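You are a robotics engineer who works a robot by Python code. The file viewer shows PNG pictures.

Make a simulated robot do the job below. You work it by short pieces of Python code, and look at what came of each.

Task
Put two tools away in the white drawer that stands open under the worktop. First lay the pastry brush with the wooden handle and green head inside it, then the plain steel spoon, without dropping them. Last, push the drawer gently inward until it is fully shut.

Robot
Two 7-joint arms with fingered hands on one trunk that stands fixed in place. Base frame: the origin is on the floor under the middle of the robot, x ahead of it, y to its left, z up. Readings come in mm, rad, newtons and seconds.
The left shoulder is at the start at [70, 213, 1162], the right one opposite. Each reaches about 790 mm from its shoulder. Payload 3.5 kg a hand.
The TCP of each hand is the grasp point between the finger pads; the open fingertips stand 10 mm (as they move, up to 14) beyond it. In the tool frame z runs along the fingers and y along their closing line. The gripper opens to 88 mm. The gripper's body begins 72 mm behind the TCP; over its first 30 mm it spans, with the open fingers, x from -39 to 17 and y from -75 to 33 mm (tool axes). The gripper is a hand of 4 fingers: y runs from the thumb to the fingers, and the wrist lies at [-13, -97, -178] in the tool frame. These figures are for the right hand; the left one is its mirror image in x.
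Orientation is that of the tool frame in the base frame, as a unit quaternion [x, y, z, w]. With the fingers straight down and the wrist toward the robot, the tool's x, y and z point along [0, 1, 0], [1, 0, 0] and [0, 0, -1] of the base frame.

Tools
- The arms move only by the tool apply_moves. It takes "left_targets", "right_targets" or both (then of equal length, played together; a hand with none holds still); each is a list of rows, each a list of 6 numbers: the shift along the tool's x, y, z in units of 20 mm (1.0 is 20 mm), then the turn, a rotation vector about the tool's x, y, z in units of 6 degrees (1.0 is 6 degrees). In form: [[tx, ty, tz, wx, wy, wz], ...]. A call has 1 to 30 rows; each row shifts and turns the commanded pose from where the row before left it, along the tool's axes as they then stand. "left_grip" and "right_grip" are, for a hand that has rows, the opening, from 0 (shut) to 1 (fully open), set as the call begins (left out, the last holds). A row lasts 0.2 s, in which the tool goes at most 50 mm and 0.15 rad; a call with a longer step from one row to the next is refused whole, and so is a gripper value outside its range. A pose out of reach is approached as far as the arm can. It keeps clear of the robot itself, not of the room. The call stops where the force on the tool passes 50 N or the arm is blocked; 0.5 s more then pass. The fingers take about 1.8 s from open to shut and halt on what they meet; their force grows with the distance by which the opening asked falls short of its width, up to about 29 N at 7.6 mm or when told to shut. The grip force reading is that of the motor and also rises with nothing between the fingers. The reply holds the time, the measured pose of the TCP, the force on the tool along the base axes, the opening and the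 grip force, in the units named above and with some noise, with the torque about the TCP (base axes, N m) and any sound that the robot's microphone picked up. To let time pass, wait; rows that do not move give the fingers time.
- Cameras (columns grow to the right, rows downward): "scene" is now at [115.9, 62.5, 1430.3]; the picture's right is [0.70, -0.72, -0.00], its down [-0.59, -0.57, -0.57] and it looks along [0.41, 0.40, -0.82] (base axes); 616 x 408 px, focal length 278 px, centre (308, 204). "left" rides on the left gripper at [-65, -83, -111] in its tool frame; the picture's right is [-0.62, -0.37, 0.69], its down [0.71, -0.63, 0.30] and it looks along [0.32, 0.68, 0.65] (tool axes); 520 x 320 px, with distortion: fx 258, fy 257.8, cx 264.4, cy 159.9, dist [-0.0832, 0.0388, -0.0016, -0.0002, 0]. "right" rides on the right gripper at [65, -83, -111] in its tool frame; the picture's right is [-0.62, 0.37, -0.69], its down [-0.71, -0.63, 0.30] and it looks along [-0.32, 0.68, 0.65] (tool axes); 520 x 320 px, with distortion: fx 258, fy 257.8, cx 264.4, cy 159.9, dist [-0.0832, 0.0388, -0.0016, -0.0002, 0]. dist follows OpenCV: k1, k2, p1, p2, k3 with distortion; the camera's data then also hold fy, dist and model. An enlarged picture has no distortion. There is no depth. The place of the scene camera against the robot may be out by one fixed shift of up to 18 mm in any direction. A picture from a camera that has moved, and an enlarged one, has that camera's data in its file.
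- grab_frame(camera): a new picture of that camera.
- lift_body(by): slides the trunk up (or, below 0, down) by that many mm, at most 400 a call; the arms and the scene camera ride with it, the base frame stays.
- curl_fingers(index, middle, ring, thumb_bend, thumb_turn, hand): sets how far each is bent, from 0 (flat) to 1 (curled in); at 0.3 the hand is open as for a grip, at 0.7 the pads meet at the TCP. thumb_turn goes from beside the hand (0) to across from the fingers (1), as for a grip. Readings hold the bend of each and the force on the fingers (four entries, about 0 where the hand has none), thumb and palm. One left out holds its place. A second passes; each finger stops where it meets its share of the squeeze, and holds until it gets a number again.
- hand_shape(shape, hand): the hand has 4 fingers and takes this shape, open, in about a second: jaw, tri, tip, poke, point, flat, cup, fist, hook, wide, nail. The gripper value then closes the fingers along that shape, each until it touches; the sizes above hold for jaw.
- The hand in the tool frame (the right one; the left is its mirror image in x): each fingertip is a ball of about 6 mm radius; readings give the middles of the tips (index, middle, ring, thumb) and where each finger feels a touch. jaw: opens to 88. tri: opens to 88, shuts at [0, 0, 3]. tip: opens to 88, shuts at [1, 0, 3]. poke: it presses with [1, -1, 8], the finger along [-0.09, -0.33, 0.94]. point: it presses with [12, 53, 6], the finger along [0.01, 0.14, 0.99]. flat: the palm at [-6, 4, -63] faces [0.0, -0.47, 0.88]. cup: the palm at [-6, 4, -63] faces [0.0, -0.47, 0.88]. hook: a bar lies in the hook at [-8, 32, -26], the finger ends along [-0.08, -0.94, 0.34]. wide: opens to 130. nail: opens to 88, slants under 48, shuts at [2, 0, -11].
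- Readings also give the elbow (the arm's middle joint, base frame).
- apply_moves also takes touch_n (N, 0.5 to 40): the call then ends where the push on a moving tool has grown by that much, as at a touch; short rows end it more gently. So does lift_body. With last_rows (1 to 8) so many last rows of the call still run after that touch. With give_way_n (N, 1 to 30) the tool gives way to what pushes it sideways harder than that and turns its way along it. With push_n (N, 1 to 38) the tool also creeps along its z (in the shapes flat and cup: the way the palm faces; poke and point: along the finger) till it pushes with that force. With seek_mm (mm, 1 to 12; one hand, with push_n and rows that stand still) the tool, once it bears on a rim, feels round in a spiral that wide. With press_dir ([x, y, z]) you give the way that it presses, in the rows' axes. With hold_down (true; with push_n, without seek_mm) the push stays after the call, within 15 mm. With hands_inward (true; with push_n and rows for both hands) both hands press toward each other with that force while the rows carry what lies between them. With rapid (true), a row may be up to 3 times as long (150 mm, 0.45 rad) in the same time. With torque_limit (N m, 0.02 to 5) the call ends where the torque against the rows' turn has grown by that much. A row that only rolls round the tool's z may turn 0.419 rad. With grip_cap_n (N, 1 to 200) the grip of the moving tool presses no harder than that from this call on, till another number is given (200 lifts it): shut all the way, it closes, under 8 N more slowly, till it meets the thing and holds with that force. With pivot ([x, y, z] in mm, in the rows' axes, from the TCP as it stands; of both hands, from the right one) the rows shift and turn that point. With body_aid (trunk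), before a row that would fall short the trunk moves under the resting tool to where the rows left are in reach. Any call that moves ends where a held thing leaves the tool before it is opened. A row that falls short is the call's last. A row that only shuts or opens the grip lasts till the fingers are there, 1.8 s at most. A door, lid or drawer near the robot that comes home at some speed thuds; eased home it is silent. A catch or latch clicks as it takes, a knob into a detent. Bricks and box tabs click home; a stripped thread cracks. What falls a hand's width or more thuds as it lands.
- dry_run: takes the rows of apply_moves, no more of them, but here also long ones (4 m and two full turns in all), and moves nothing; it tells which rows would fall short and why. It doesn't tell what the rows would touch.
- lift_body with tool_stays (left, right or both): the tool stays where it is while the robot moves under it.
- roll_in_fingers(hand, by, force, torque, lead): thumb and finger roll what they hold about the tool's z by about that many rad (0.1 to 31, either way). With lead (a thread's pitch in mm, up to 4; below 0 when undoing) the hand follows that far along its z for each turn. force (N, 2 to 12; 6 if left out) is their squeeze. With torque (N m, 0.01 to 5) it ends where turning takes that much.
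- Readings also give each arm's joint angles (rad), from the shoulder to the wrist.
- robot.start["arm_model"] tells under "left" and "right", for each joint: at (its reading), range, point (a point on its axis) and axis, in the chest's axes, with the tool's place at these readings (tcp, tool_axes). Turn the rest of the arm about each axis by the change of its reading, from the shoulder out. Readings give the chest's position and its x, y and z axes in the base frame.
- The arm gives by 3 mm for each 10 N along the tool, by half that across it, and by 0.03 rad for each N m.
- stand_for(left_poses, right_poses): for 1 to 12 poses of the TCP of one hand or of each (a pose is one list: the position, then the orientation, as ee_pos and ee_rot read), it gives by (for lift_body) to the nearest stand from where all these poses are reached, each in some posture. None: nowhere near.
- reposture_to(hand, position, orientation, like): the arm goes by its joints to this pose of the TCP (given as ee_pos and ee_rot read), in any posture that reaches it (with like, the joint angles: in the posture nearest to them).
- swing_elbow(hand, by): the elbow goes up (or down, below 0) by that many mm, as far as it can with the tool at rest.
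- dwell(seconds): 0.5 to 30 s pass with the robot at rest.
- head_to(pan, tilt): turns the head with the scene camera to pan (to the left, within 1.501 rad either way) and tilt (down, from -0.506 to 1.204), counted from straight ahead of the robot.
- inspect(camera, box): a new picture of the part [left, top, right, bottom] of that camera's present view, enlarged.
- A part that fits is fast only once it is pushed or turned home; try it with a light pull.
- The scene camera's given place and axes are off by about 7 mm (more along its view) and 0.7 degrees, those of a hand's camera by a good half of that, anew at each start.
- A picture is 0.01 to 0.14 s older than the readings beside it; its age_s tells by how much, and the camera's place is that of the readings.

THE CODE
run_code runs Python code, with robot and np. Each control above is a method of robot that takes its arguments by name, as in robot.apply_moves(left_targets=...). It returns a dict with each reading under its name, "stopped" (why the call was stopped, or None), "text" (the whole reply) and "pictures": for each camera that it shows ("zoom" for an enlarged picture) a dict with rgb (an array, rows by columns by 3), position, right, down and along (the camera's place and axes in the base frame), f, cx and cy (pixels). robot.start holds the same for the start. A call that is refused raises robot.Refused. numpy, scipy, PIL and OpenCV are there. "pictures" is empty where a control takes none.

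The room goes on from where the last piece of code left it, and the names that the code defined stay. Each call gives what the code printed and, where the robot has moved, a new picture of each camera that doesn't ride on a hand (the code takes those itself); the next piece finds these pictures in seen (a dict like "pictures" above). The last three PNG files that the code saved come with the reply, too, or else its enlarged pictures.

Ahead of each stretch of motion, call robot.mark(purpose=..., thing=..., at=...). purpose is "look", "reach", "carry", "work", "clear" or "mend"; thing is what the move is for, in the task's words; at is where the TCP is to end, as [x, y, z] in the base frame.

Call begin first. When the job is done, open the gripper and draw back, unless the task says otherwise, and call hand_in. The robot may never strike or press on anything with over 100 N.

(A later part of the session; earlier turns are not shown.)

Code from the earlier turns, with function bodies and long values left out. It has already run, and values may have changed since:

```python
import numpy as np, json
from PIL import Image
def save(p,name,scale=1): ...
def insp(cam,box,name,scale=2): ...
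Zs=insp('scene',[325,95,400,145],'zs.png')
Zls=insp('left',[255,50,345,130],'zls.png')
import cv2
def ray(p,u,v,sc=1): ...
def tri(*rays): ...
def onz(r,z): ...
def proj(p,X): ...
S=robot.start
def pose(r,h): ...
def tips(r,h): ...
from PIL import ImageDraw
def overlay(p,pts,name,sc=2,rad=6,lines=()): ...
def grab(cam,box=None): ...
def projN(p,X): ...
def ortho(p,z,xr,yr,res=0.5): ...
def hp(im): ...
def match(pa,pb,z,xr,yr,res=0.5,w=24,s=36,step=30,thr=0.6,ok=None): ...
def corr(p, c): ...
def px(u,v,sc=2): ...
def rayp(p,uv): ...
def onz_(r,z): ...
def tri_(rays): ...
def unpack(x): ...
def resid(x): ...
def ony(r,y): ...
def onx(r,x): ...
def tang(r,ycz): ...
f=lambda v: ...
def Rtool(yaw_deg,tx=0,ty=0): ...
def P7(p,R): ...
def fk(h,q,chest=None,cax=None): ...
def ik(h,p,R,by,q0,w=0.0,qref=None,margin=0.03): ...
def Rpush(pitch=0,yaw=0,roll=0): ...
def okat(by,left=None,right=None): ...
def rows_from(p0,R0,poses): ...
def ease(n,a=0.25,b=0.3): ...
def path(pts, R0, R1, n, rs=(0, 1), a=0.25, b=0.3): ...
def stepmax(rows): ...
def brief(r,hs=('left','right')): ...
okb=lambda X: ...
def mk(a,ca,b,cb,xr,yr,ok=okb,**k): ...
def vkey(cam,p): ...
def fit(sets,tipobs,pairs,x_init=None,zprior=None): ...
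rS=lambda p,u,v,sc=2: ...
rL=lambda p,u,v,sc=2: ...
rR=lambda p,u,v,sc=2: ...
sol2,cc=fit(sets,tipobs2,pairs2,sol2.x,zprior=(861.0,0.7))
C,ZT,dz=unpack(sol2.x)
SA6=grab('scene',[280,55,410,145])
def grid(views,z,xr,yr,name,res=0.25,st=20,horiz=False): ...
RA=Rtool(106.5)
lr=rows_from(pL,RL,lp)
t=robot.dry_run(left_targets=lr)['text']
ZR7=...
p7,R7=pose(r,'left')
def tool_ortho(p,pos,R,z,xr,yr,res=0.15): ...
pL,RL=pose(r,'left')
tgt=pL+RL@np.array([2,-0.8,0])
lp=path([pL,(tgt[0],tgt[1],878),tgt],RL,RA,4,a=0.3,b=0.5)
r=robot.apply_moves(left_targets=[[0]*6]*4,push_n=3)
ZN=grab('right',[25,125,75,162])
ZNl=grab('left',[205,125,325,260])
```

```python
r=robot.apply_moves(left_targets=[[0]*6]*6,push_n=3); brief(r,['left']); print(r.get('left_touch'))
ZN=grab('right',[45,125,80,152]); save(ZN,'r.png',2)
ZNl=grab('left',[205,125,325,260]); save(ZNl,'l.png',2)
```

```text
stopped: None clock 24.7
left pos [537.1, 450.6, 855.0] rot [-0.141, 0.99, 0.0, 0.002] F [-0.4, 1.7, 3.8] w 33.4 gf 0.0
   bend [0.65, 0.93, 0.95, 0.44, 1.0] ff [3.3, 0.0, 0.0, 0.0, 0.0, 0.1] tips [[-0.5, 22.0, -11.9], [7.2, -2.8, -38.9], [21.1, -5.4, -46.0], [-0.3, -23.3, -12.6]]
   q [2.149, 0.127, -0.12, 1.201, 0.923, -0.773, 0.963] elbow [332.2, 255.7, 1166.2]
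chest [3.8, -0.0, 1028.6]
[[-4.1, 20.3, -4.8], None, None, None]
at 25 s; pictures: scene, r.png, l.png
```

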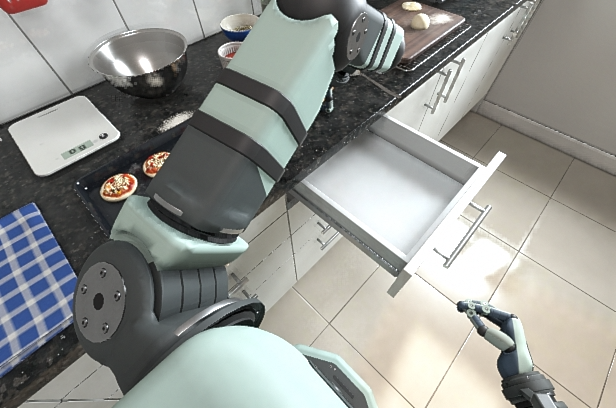

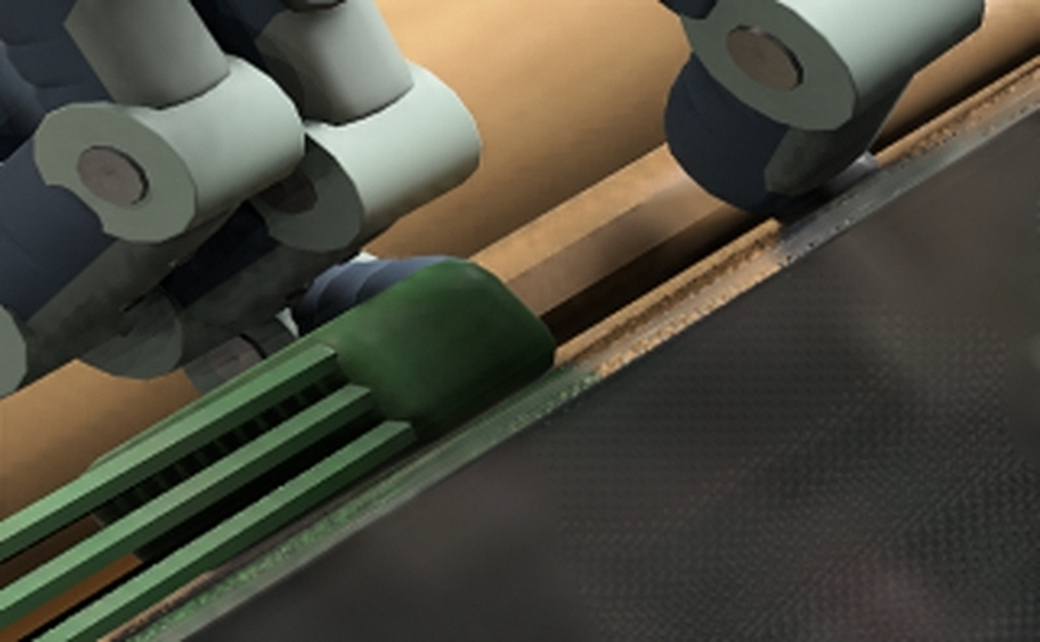

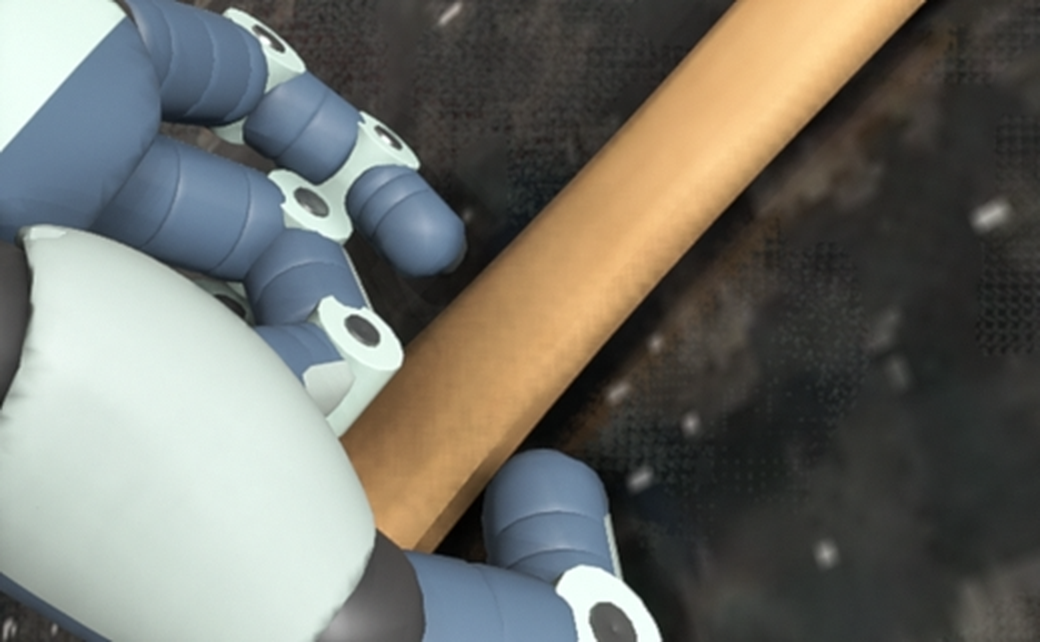

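```python
r=robot.apply_moves(left_targets=[[0]*6]*4,left_grip=0.0,grip_cap_n=5,push_n=3); brief(r,['left']); print(r.get('left_touch'))
ZN=grab('right',[45,125,80,152]); save(ZN,'r.png',2)
ZNl=grab('left',[205,125,325,260]); save(ZNl,'l.png',2); LF8=grab('left')
```

```text
stopped: None clock 26.2
left pos [537.4, 450.2, 854.6] rot [-0.141, 0.99, -0.001, 0.001] F [0.1, 1.3, 3.9] w 19.0 gf 4.7
   bend [0.72, 0.96, 0.98, 0.5, 1.0] ff [5.6, 0.0, 0.0, 0.1, 4.2, 0.0] tips [[-2.3, 14.3, -10.6], [7.6, -2.8, -44.5], [20.8, -6.2, -49.7], [-1.8, -16.8, -12.3]]
   q [2.147, 0.126, -0.12, 1.199, 0.922, -0.777, 0.962] elbow [331.4, 254.8, 1164.1]
chest [4.0, 0.2, 1028.6]
[[-2.8, 10.9, -8.5], None, None, [-1.1, -12.0, -10.7]]
at 26 s; pictures: scene, r.png, l.png
```

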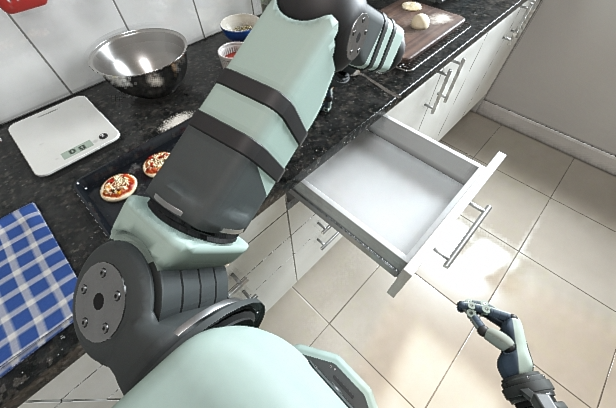

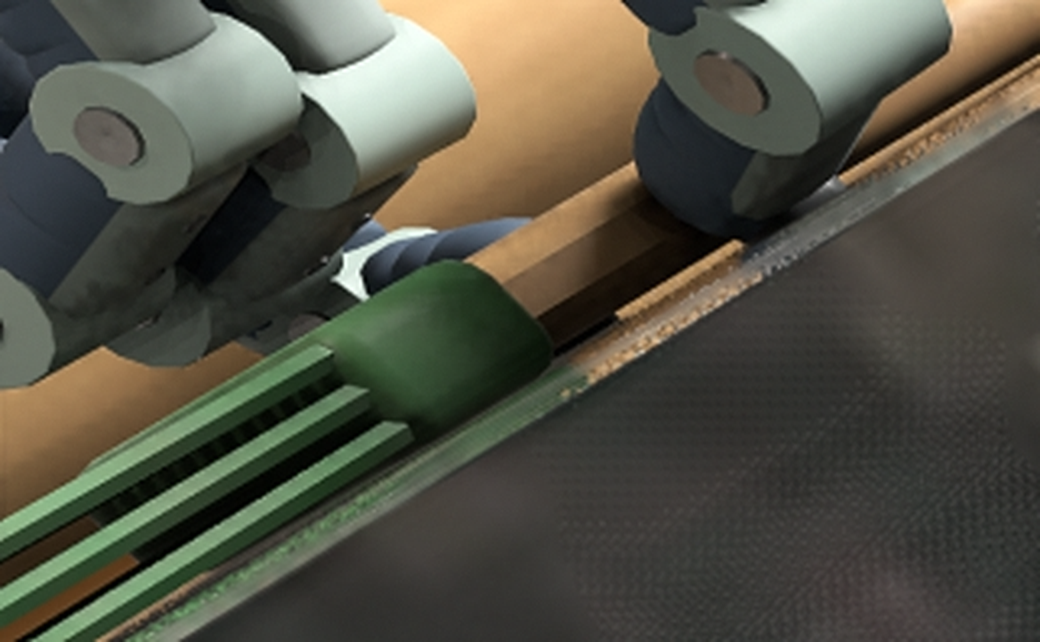

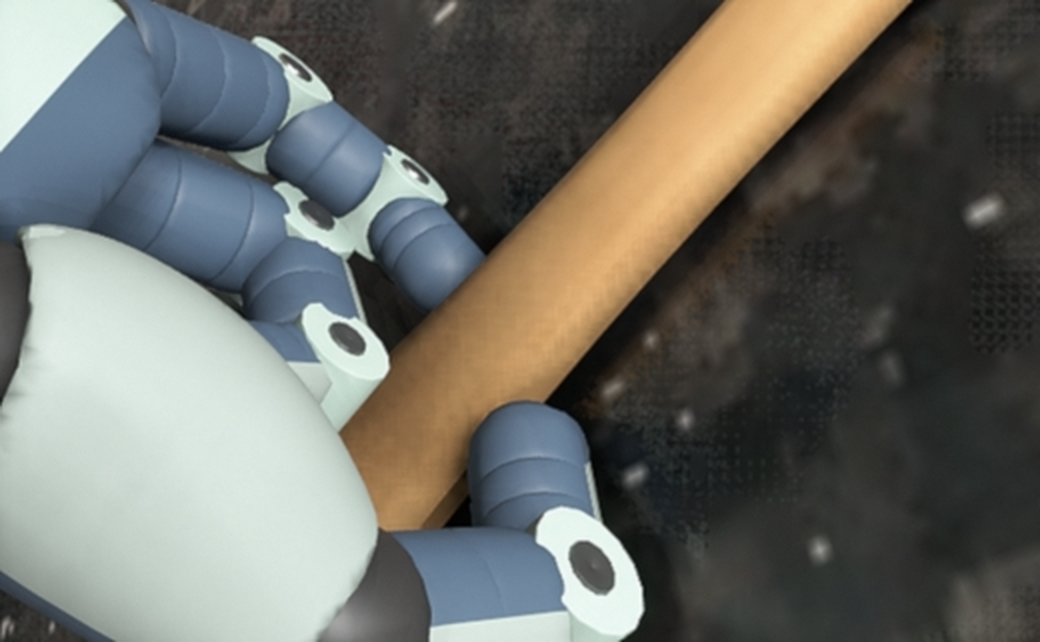

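```python
r=robot.apply_moves(left_targets=[[0,0,-d/20,0,0,0] for d in(2,5,5)]); brief(r,['left']); print(r.get('left_touch'))
La=grab('left',[200,20,470,320]); Za=grab('right',[15,110,115,175])
r=robot.dwell(seconds=1.5); brief(r,['left']); print(r.get('left_touch'))
Lb=grab('left',[200,20,470,320]); Zb_=grab('right',[15,110,115,175]); LF9=grab('left')
Image.fromarray(np.vstack([La['rgb'],Lb['rgb']])).resize((1040,1284),Image.LANCZOS).save('l.png')
Image.fromarray(np.vstack([Za['rgb'],Zb_['rgb']])).resize((1040,1284),Image.LANCZOS).save('r.png')
def woodmask(p):
    a=np.asarray(p['rgb']).astype(float); return (a[...,0]>1.25*a[...,2])&(a[...,0]>95)&(a[...,0]>a[...,1]*1.1)
def diffpic(a,b,name):
    A=cv2.cvtColor(np.asarray(a['rgb']).astype(np.uint8),cv2.COLOR_RGB2GRAY);B=cv2.cvtColor(np.asarray(b['rgb']).astype(np.uint8),cv2.COLOR_RGB2GRAY)
    Image.fromarray(np.stack([A,B,B],-1)).resize((A.shape[1]*2,A.shape[0]*2),Image.LANCZOS).save(name)
diffpic(La,Lb,'d.png')
```

```text
stopped: None clock 27.4
left pos [538.0, 450.2, 866.2] rot [-0.141, 0.99, -0.001, 0.001] F [-0.6, -0.3, -0.6] w 18.6 gf 4.9
   bend [0.72, 1.0, 1.0, 0.5, 1.0] ff [4.0, 0.1, 0.1, 0.0, 4.0, 0.0] tips [[-2.3, 14.9, -10.7], [8.6, -1.9, -48.1], [21.8, -5.1, -53.4], [-2.2, -16.0, -11.5]]
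   q [2.166, 0.119, -0.134, 1.194, 0.929, -0.798, 0.941] elbow [326.3, 252.7, 1169.0]
chest [4.3, 0.4, 1028.6]
[[-1.7, 10.6, -10.2], None, None, [-0.7, -11.7, -11.4]]
stopped: None clock 28.9
left pos [537.6, 450.2, 866.3] rot [-0.141, 0.99, -0.001, 0.001] F [0.0, -1.1, -0.1] w 18.6 gf 4.7
   bend [0.72, 1.0, 1.0, 0.5, 1.0] ff [3.9, 0.1, 0.0, 0.0, 4.0, 0.0] tips [[-2.3, 14.9, -10.7], [8.6, -1.9, -48.1], [21.8, -5.1, -53.4], [-2.2, -16.0, -11.5]]
   q [2.168, 0.119, -0.133, 1.196, 0.929, -0.798, 0.941] elbow [326.3, 252.7, 1169.0]
chest [4.3, 0.3, 1028.6]
[[-1.7, 11.3, -11.0], None, None, [-1.2, -11.0, -12.5]]
at 29 s; pictures: scene, l.png, r.png, d.png
```

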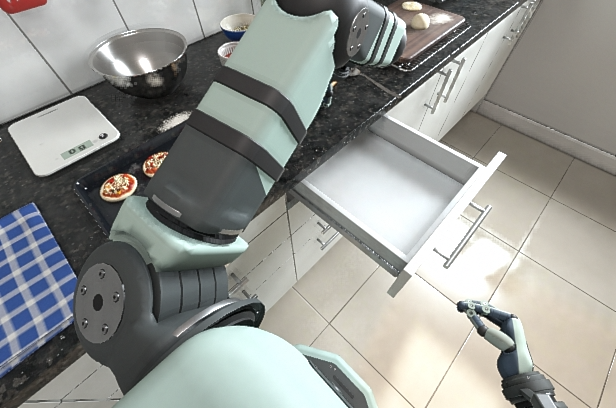

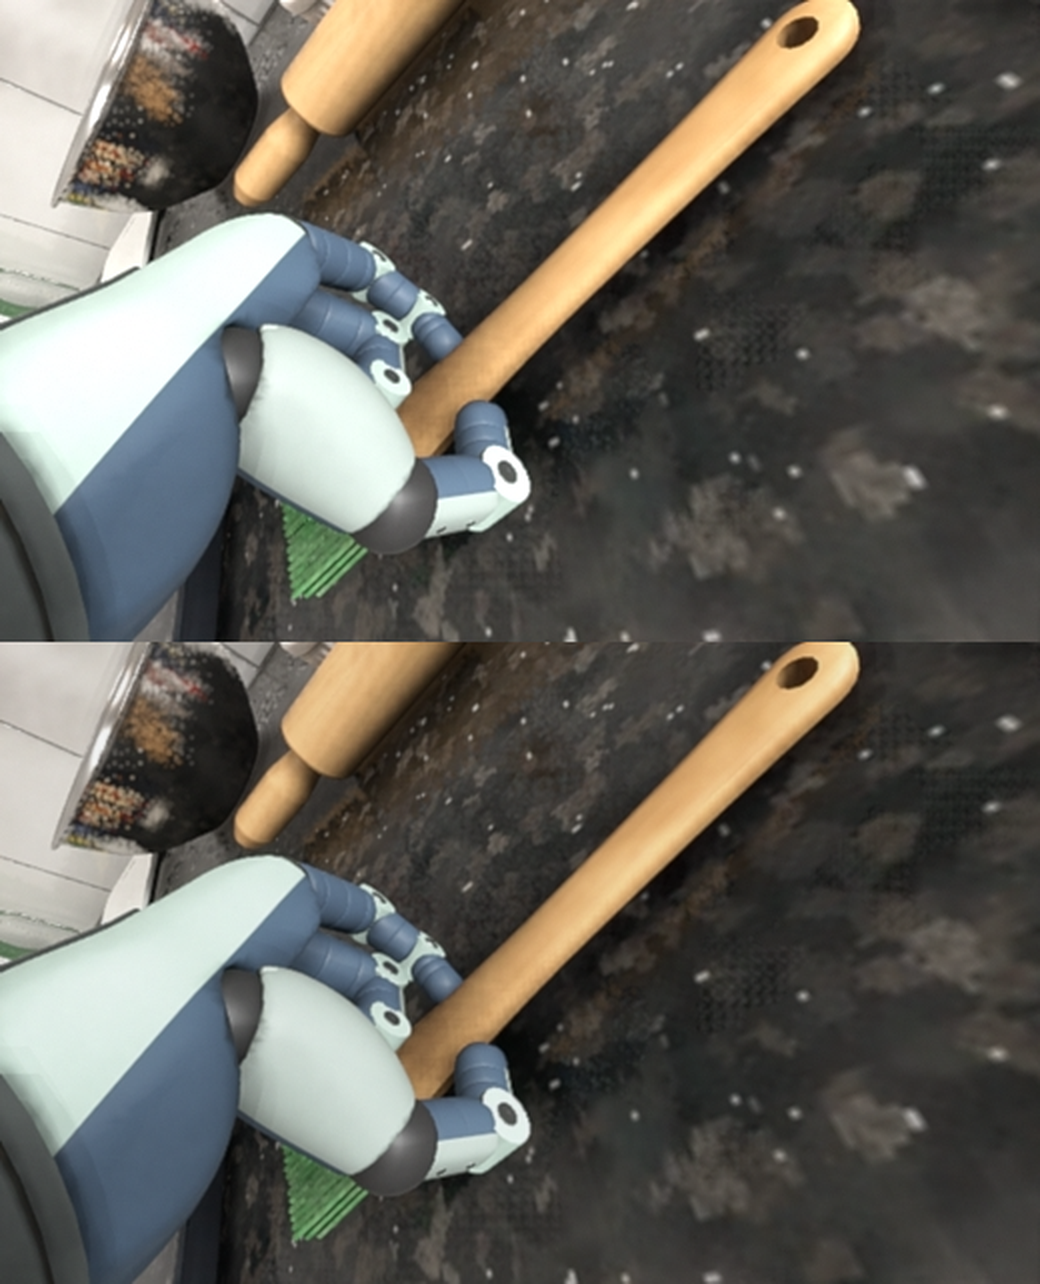

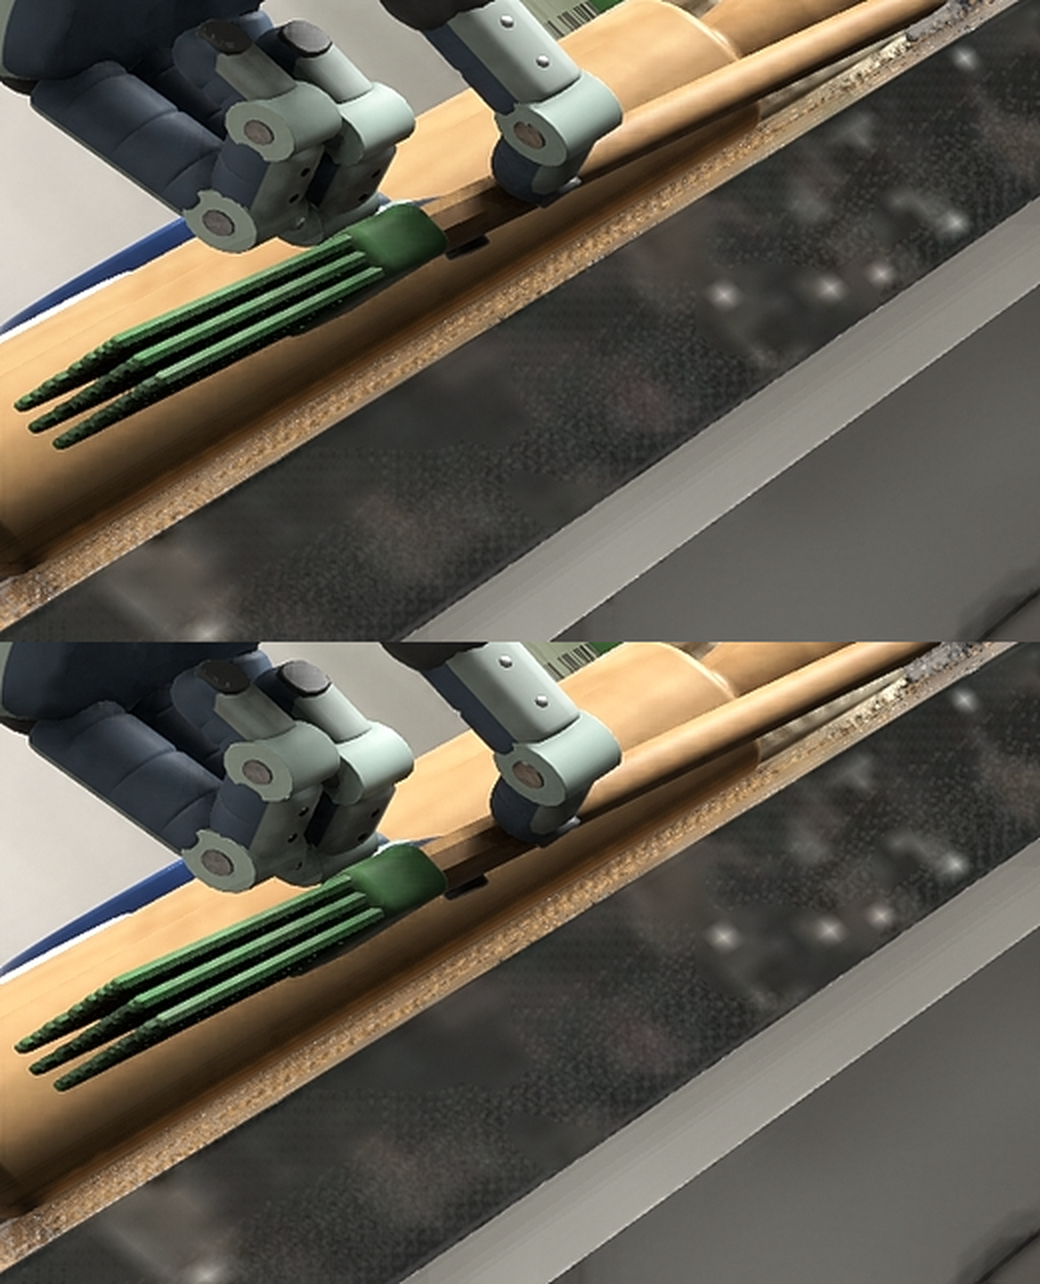

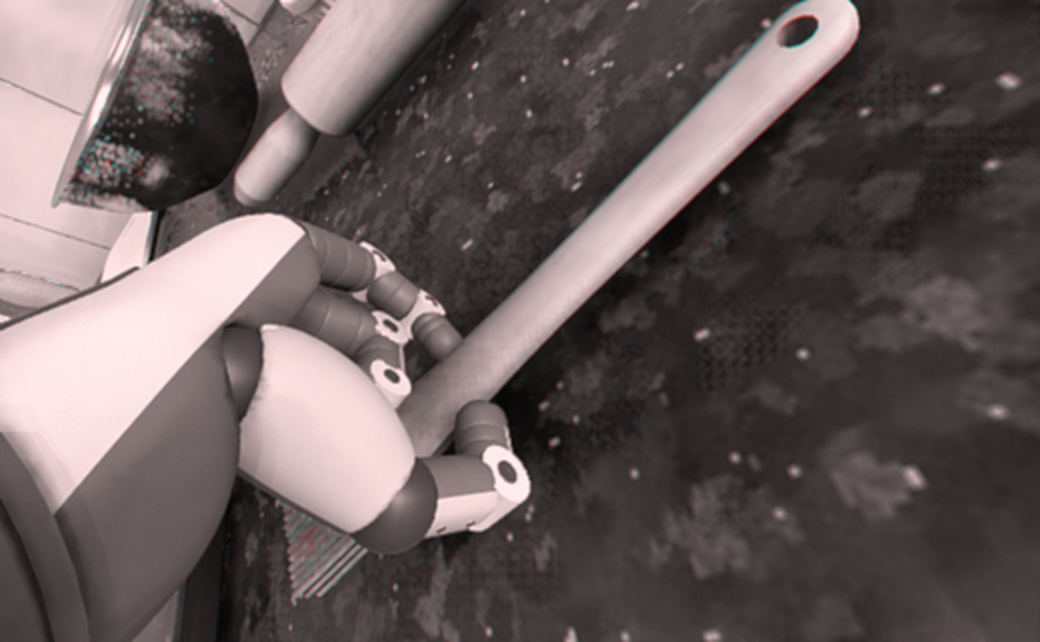

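```python
Ze=grab('right',[85,95,125,125]); save(Ze,'r.png',2)
Se=grab('scene',[315,60,365,100]); save(Se,'s.png',2)
Image.fromarray(np.vstack([LF8['rgb'],LF9['rgb']])).resize((1040,1280),Image.LANCZOS).save('l.png')
```

```text
at 29 s; pictures: r.png, s.png, l.png
```

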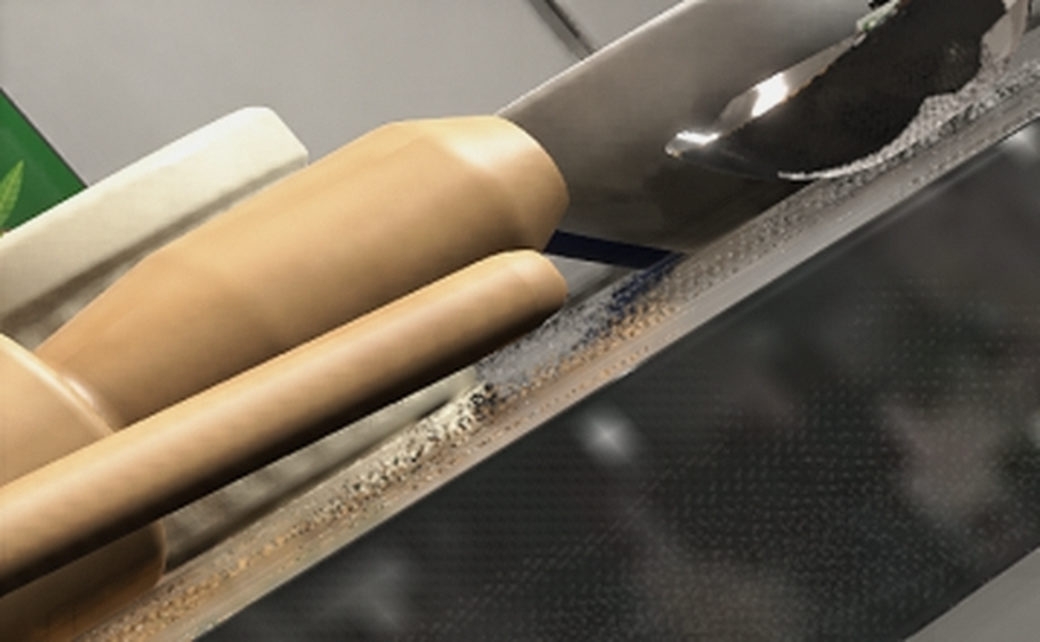

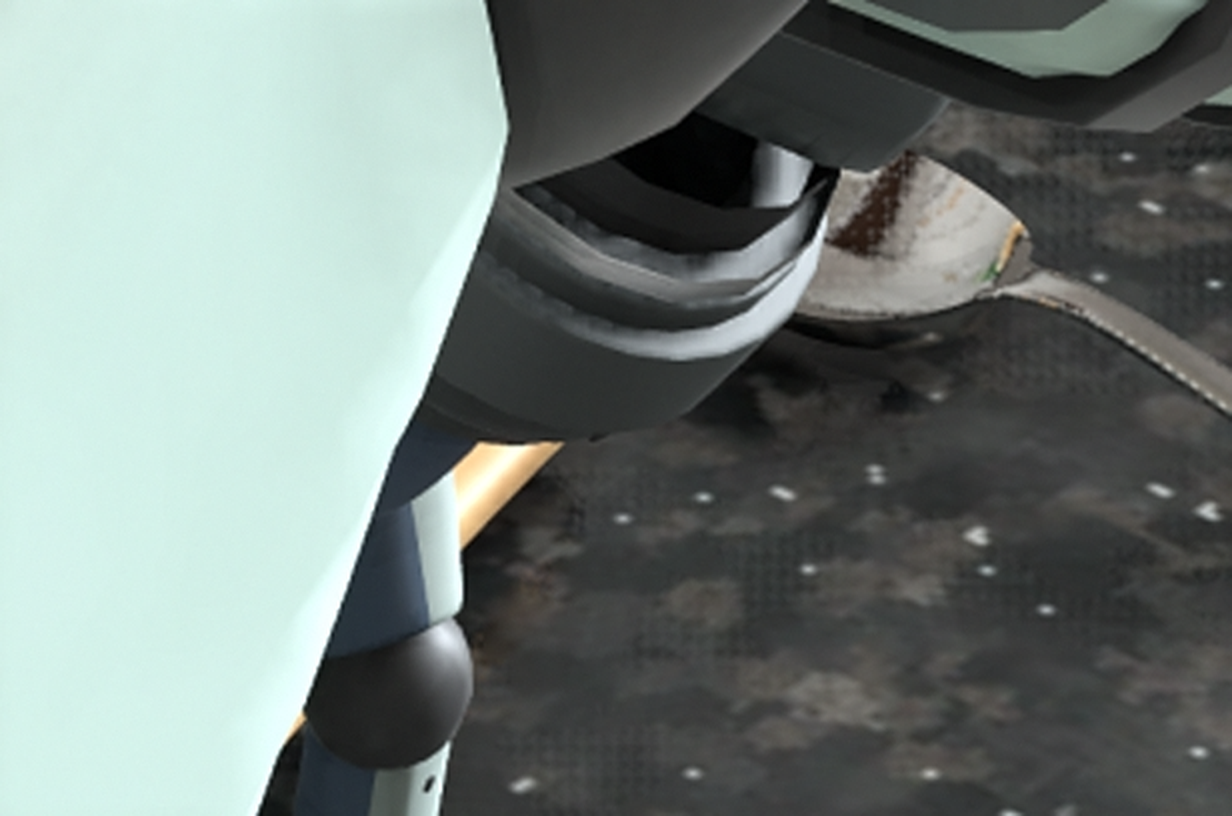

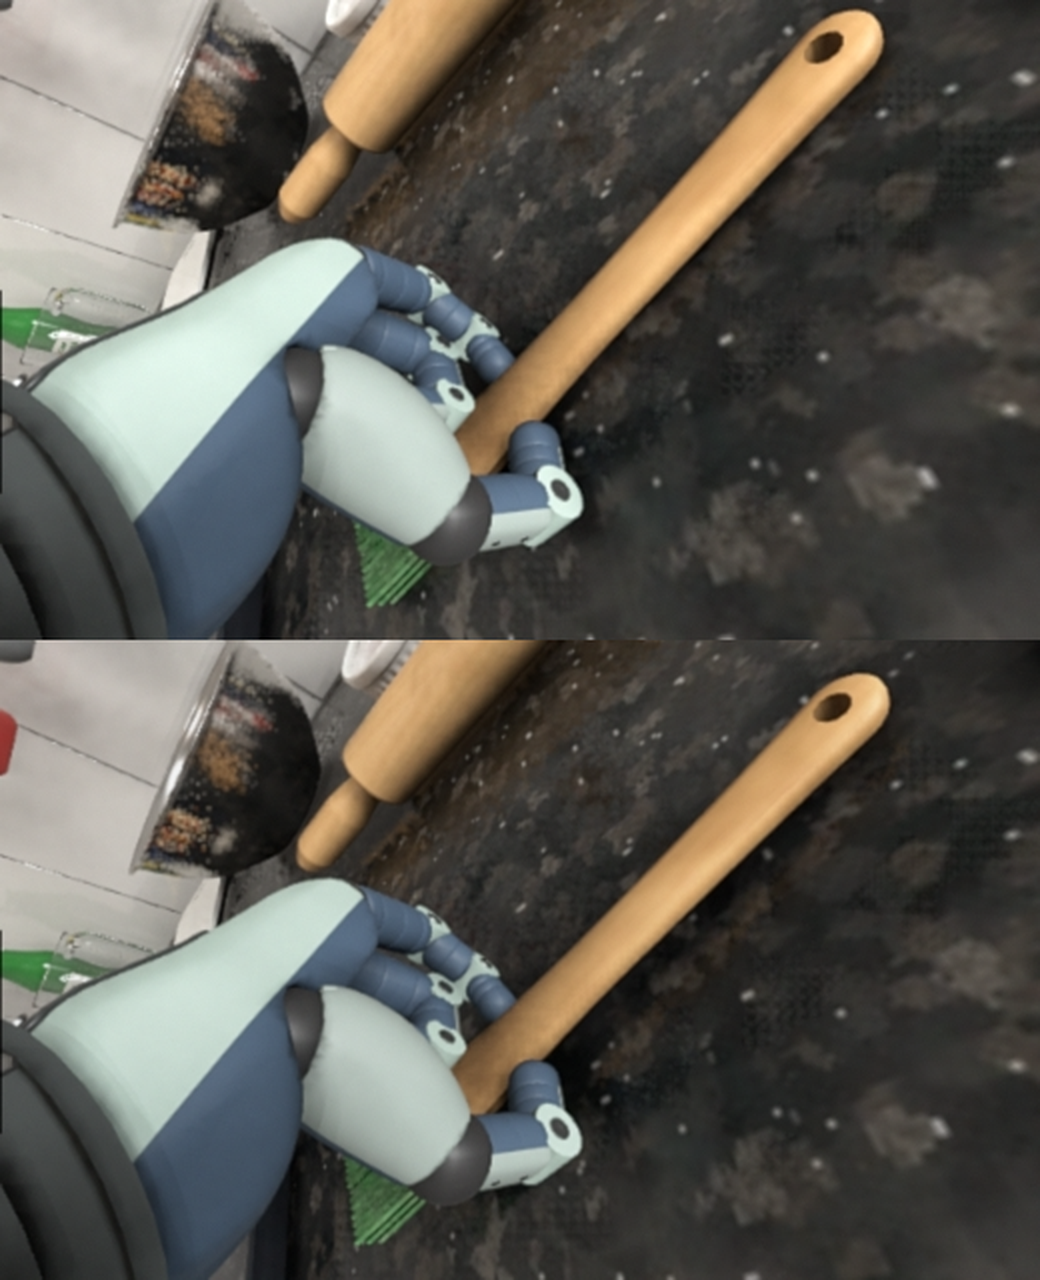

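```python
print(ony(ray(corr(ZR7,C['right']),950,86,2),485), ony(ray(corr(Ze,C['right']),560,277,2),485))
print(ony(ray(corr(ZR7,C['right']),933,73,2),485), ony(ray(corr(Ze,C['right']),525,250,2),485))
p9,R9=pose(r,'left')
# hole: on the hand camera's ray at the known distance from the pinch
for nm,p,uv in(('rest',LF8,(823,47)),('lifted',LF9,(831,707-640))):
    o,d=ray(corr(p,C['left']),*uv,2); print(nm,[ (o+d*t).round(1) for t in (125,130,135,140)])
```

```text
[664.2 485.  860.6] [663.7 485.  865.7]
[662.9 485.  865.6] [662.6 485.  869.8]
rest [array([647.4, 471.5, 881.5]), array([648.2, 475. , 878. ]), array([648.9, 478.5, 874.5]), array([649.7, 481.9, 870.9])]
lifted [array([647.4, 470. , 891. ]), array([648.2, 473.3, 887.4]), array([648.9, 476.7, 883.8]), array([649.6, 480.1, 880.1])]
at 29 s; pictures: none, as the robot has not moved
```

```python
print('tray corner',onz(ray(corr(S['pictures']['scene'],C['scene']),287,197),872),onz(ray(corr(S['pictures']['scene'],C['scene']),230,150),872))
pL,RL=pose(r,'left'); RB=Rtool(90)
lp=path([pL,(537,448,900),(528,380,895),(521,270,905),(521,235,910),(521,260,860),(521,260,810),(521,260,745)],RL,RB,24,rs=(0.03,0.6),a=0.25,b=0.35)
print(np.array([p for p,_ in lp]).round(0).T)
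lr=rows_from(pL,RL,lp); print(stepmax(lr)); print(robot.dry_run(left_targets=lr)['text'])
```

```text
tray corner [361.5 374.1 872. ] [362.6 604.5 872. ]
[[538. 537. 536. 535. 533. 531. 530. 528. 527. 526. 524. 523. 522. 522. 521. 521. 521. 521. 521. 521. 521. 521. 521. 521.]
 [450. 447. 439. 426. 410. 393. 375. 358. 340. 323. 305. 288. 273. 263. 259. 258. 258. 259. 260. 260. 260. 260. 260. 260.]
 [869. 875. 882. 887. 891. 894. 895. 896. 897. 896. 895. 891. 882. 868. 851. 834. 816. 800. 785. 771. 761. 752. 747. 745.]]
(np.float64(17.6), np.float64(0.026))
every row is in reach
left fingertips at the last pose, as now bent (base frame): [[524.0, 275.0, 755.0], [514.0, 258.0, 792.0], [501.0, 255.0, 797.0], [524.0, 244.0, 756.0]]
at 29 s; pictures: scene
```

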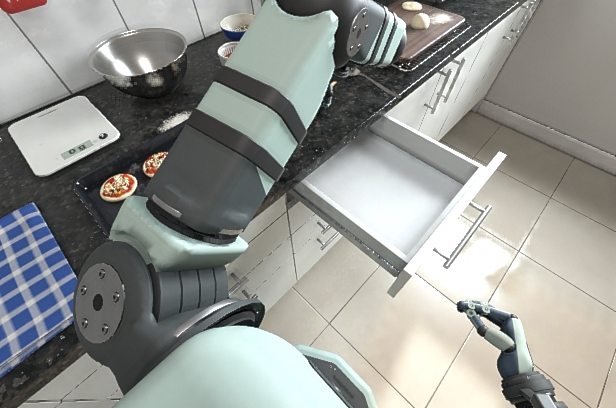

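```python
robot.mark(purpose='carry',thing='pastry brush',at=[521,260,731])
r=robot.apply_moves(left_targets=lr); brief(r,['left']); S10=r
print([ (k,v) for k,v in r.items() if 'touch' in k or 'sound' in k])
LF10=grab('left'); save(LF10,'l.png',2); RF10=grab('right'); save(RF10,'r.png',2)
```

```text
stopped: None clock 34.7
left pos [522.0, 260.3, 743.7] rot [-0.004, 1.0, 0.001, 0.0] F [0.0, -0.2, -0.4] w 18.4 gf 4.7
   bend [0.72, 1.0, 1.0, 0.5, 1.0] ff [4.0, 0.1, 0.0, 0.0, 4.1, 0.0] tips [[-2.3, 14.9, -10.7], [8.6, -1.9, -48.1], [21.8, -5.1, -53.4], [-2.2, -16.0, -11.5]]
   q [2.056, -0.115, 0.229, 1.508, 0.922, -0.496, 1.312] elbow [342.9, 173.0, 1140.8]
chest [3.2, -0.8, 1028.6]
[('left_touch', [[-1.9, 10.5, -11.1], None, None, [-1.2, -10.9, -12.5]])]
at 35 s; pictures: scene, l.png, r.png
```

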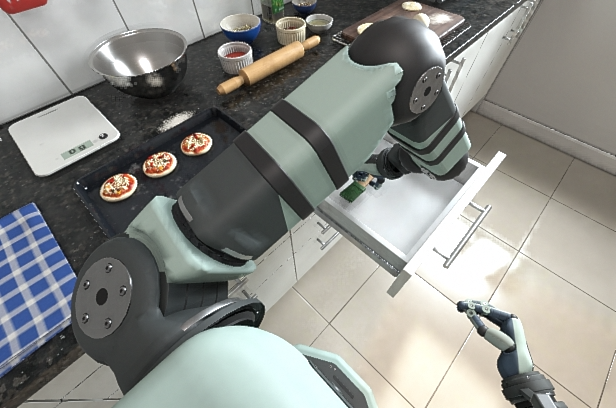

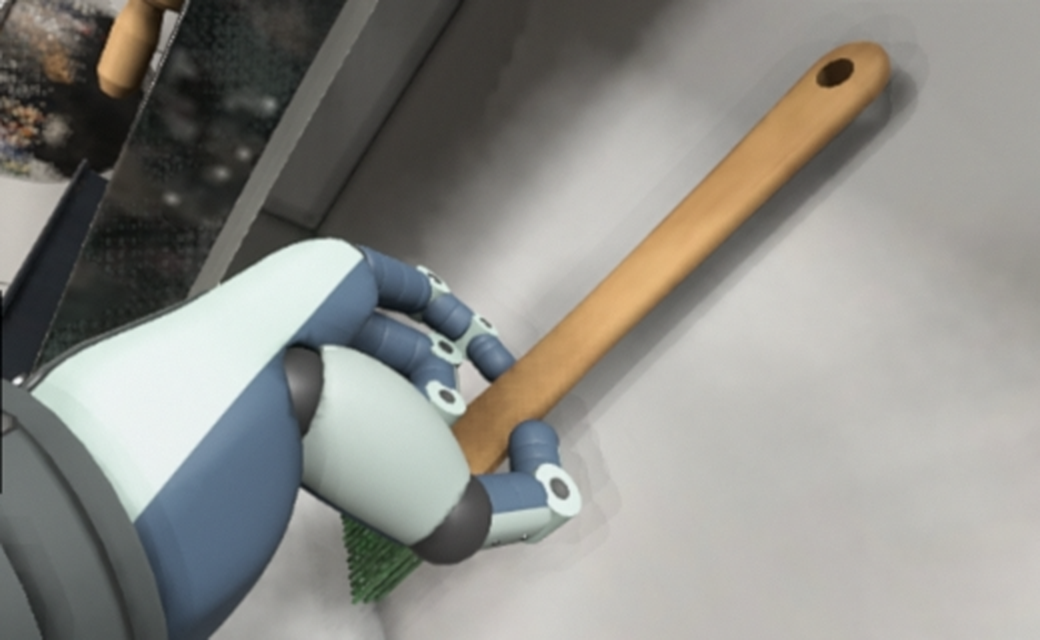

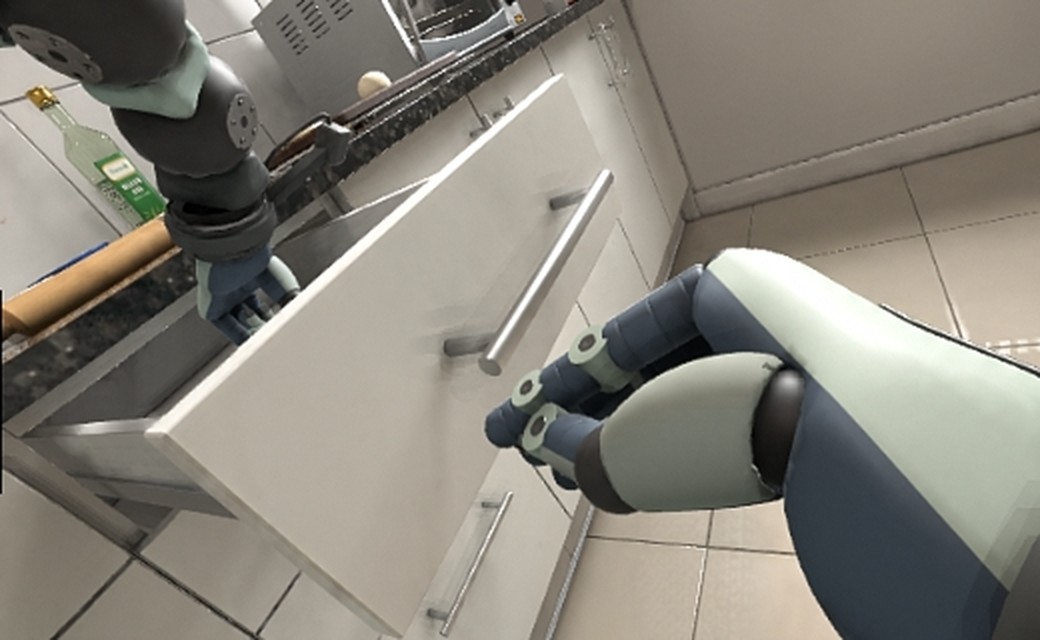

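```python
r=robot.apply_moves(left_targets=[[0,0,d/20,0,0,0] for d in [3,3,2,2]+[1.2]*10],touch_n=2.0); brief(r,['left']); S11=r
print([ (k,v) for k,v in r.items() if 'touch' in k or 'sound' in k])
LF11=grab('left'); save(LF11,'l.png',2); save(grab('scene',[325,160,405,215]),'s.png',2)
```

```text
stopped: None clock 37.8
left pos [521.5, 260.0, 722.3] rot [-0.004, 1.0, 0.001, 0.0] F [-0.4, 0.2, 1.7] w 18.3 gf 4.8
   bend [0.72, 1.0, 1.0, 0.5, 1.0] ff [5.2, 0.0, 0.0, 0.0, 5.7, 0.0] tips [[-1.9, 14.4, -10.7], [8.6, -1.9, -48.1], [21.1, -4.7, -54.3], [-3.0, -15.6, -12.2]]
   q [1.995, -0.119, 0.222, 1.477, 0.913, -0.469, 1.332] elbow [348.5, 171.9, 1120.7]
chest [3.2, -0.8, 1028.6]
[('left_touch', [[-1.8, 10.5, -9.9], None, None, [-2.2, -11.6, -10.7]])]
at 38 s; pictures: scene, l.png, s.png
```

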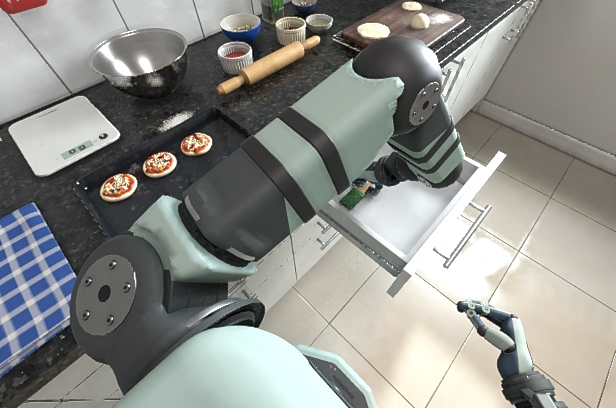

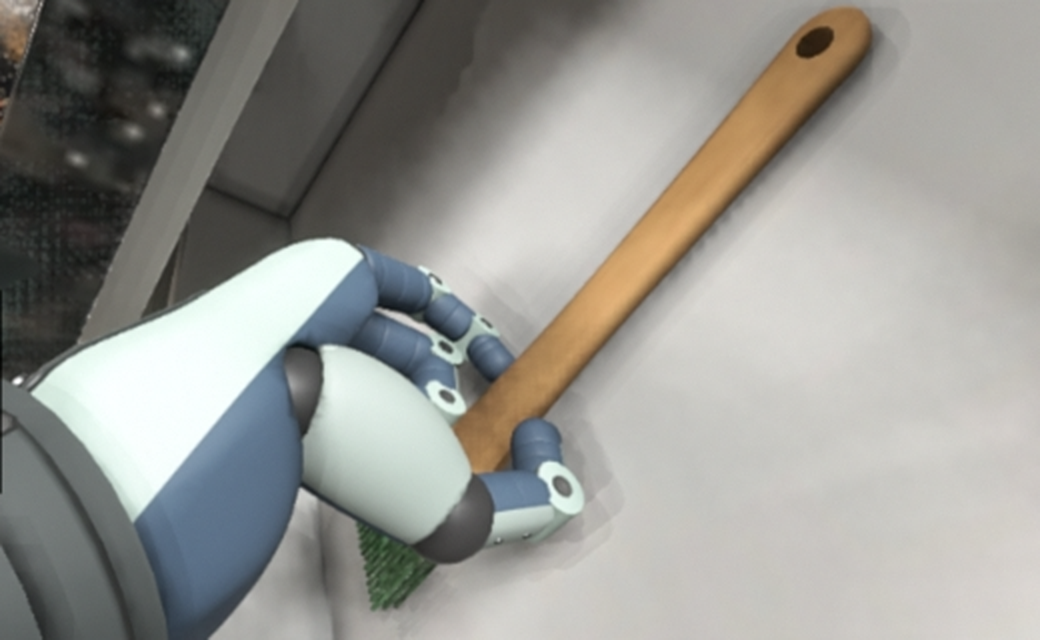

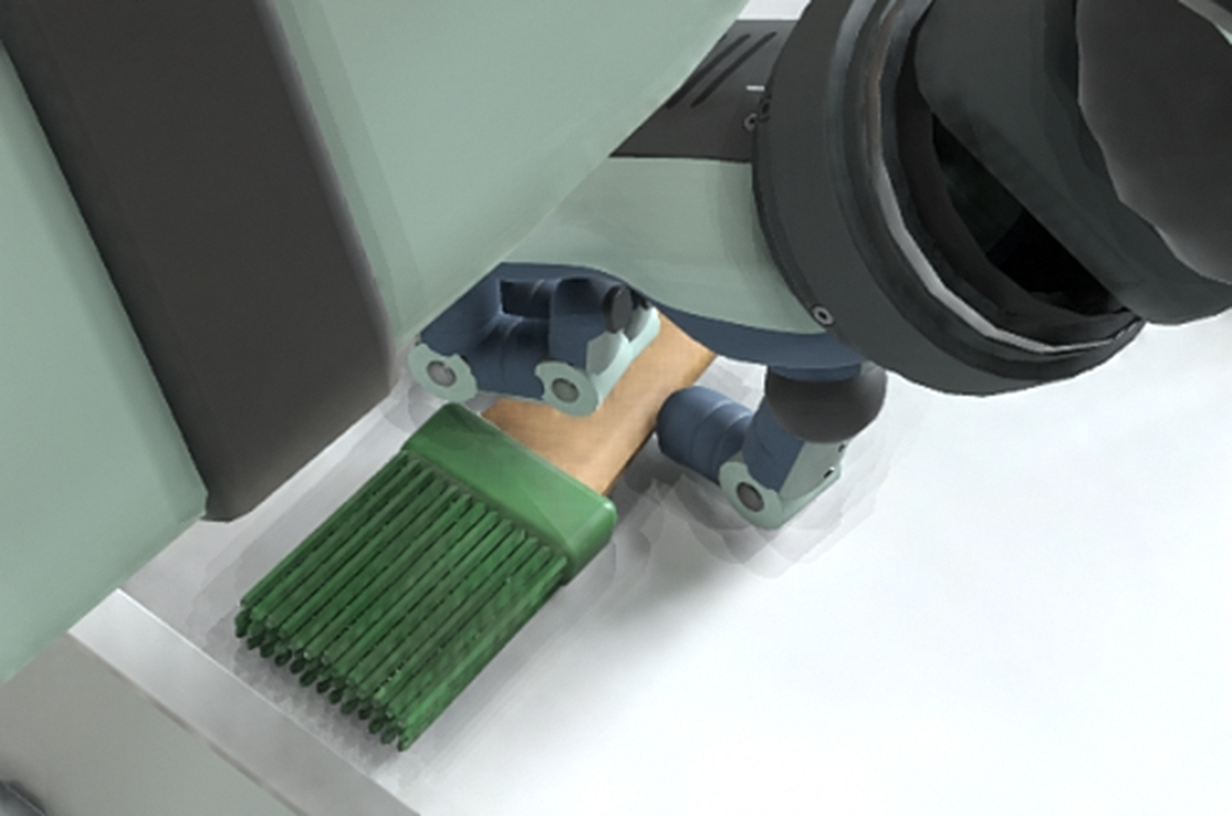

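```python
print('sp end',tri(rS(Zs,1050,700),rL(Zls,722,65)))
print('sp neck',tri(rS(Zs,478,340),rL(Zls,412,415)))
print('sp tip',tri(rS(Zs,205,215),rL(Zls,285,590)))
print('rack corner',tri(rS(Zs,1160,290),rL(Zls,447,45)),'rack wire at 875',onz(rS(Zs,850,135),875),onz(rS(Zs,600,10),875),onz(rL(Zls,300,265),875))
print('board corner',tri(rS(Zs,1140,100),rL(Zls,335,45)))
ZRs=grab('right',[100,70,160,115]); save(ZRs,'r.png',2)
for z in(866,872): grid([cc('scene',Zs),cc('left',Zls),cc('scene',SA6)],z,(680,780),(300,520),'o%d.png'%z,res=0.25,st=10,horiz=True)
pL,RL=pose(r,'left')
for tx,ty in((0,9),(-2,9),(-4,9),(-6,9),(-4,5)):
    RC=Rtool(4,tx,ty)
    print(tx,ty,robot.dry_run(left_targets=rows_from(pL,RL,[(np.array([525,262,880.]),Rtool(88)),(np.array([620,340,915.]),Rtool(45,tx/2,ty/2)),(np.array([709,416,900.]),RC),(np.array([711,418,862.]),RC),(np.array([714,418,862.]),RC)]))['text'].split('\n')[0])
```

```text
sp end (array([714. , 319.4, 862.6]), [0.6, 0.6])
sp neck (array([704.8, 443.6, 877.6]), [0.2, 0.2])
sp tip (array([700.7, 505.8, 875.8]), [0.7, 0.7])
rack corner (array([800. , 359.8, 880. ]), [0.6, 0.6]) rack wire at 875 [803.6 431.7 875. ] [802.3 491.1 875. ] [799.1 438.1 875. ]
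board corner (array([814.7, 380.8, 902.4]), [0.6, 0.6])
0 9 every row is in reach
-2 9 every row is in reach
-4 9 every row is in reach
-6 9 every row is in reach
-4 5 every row is in reach
at 38 s; pictures: scene, r.png, o866.png, o872.png
```

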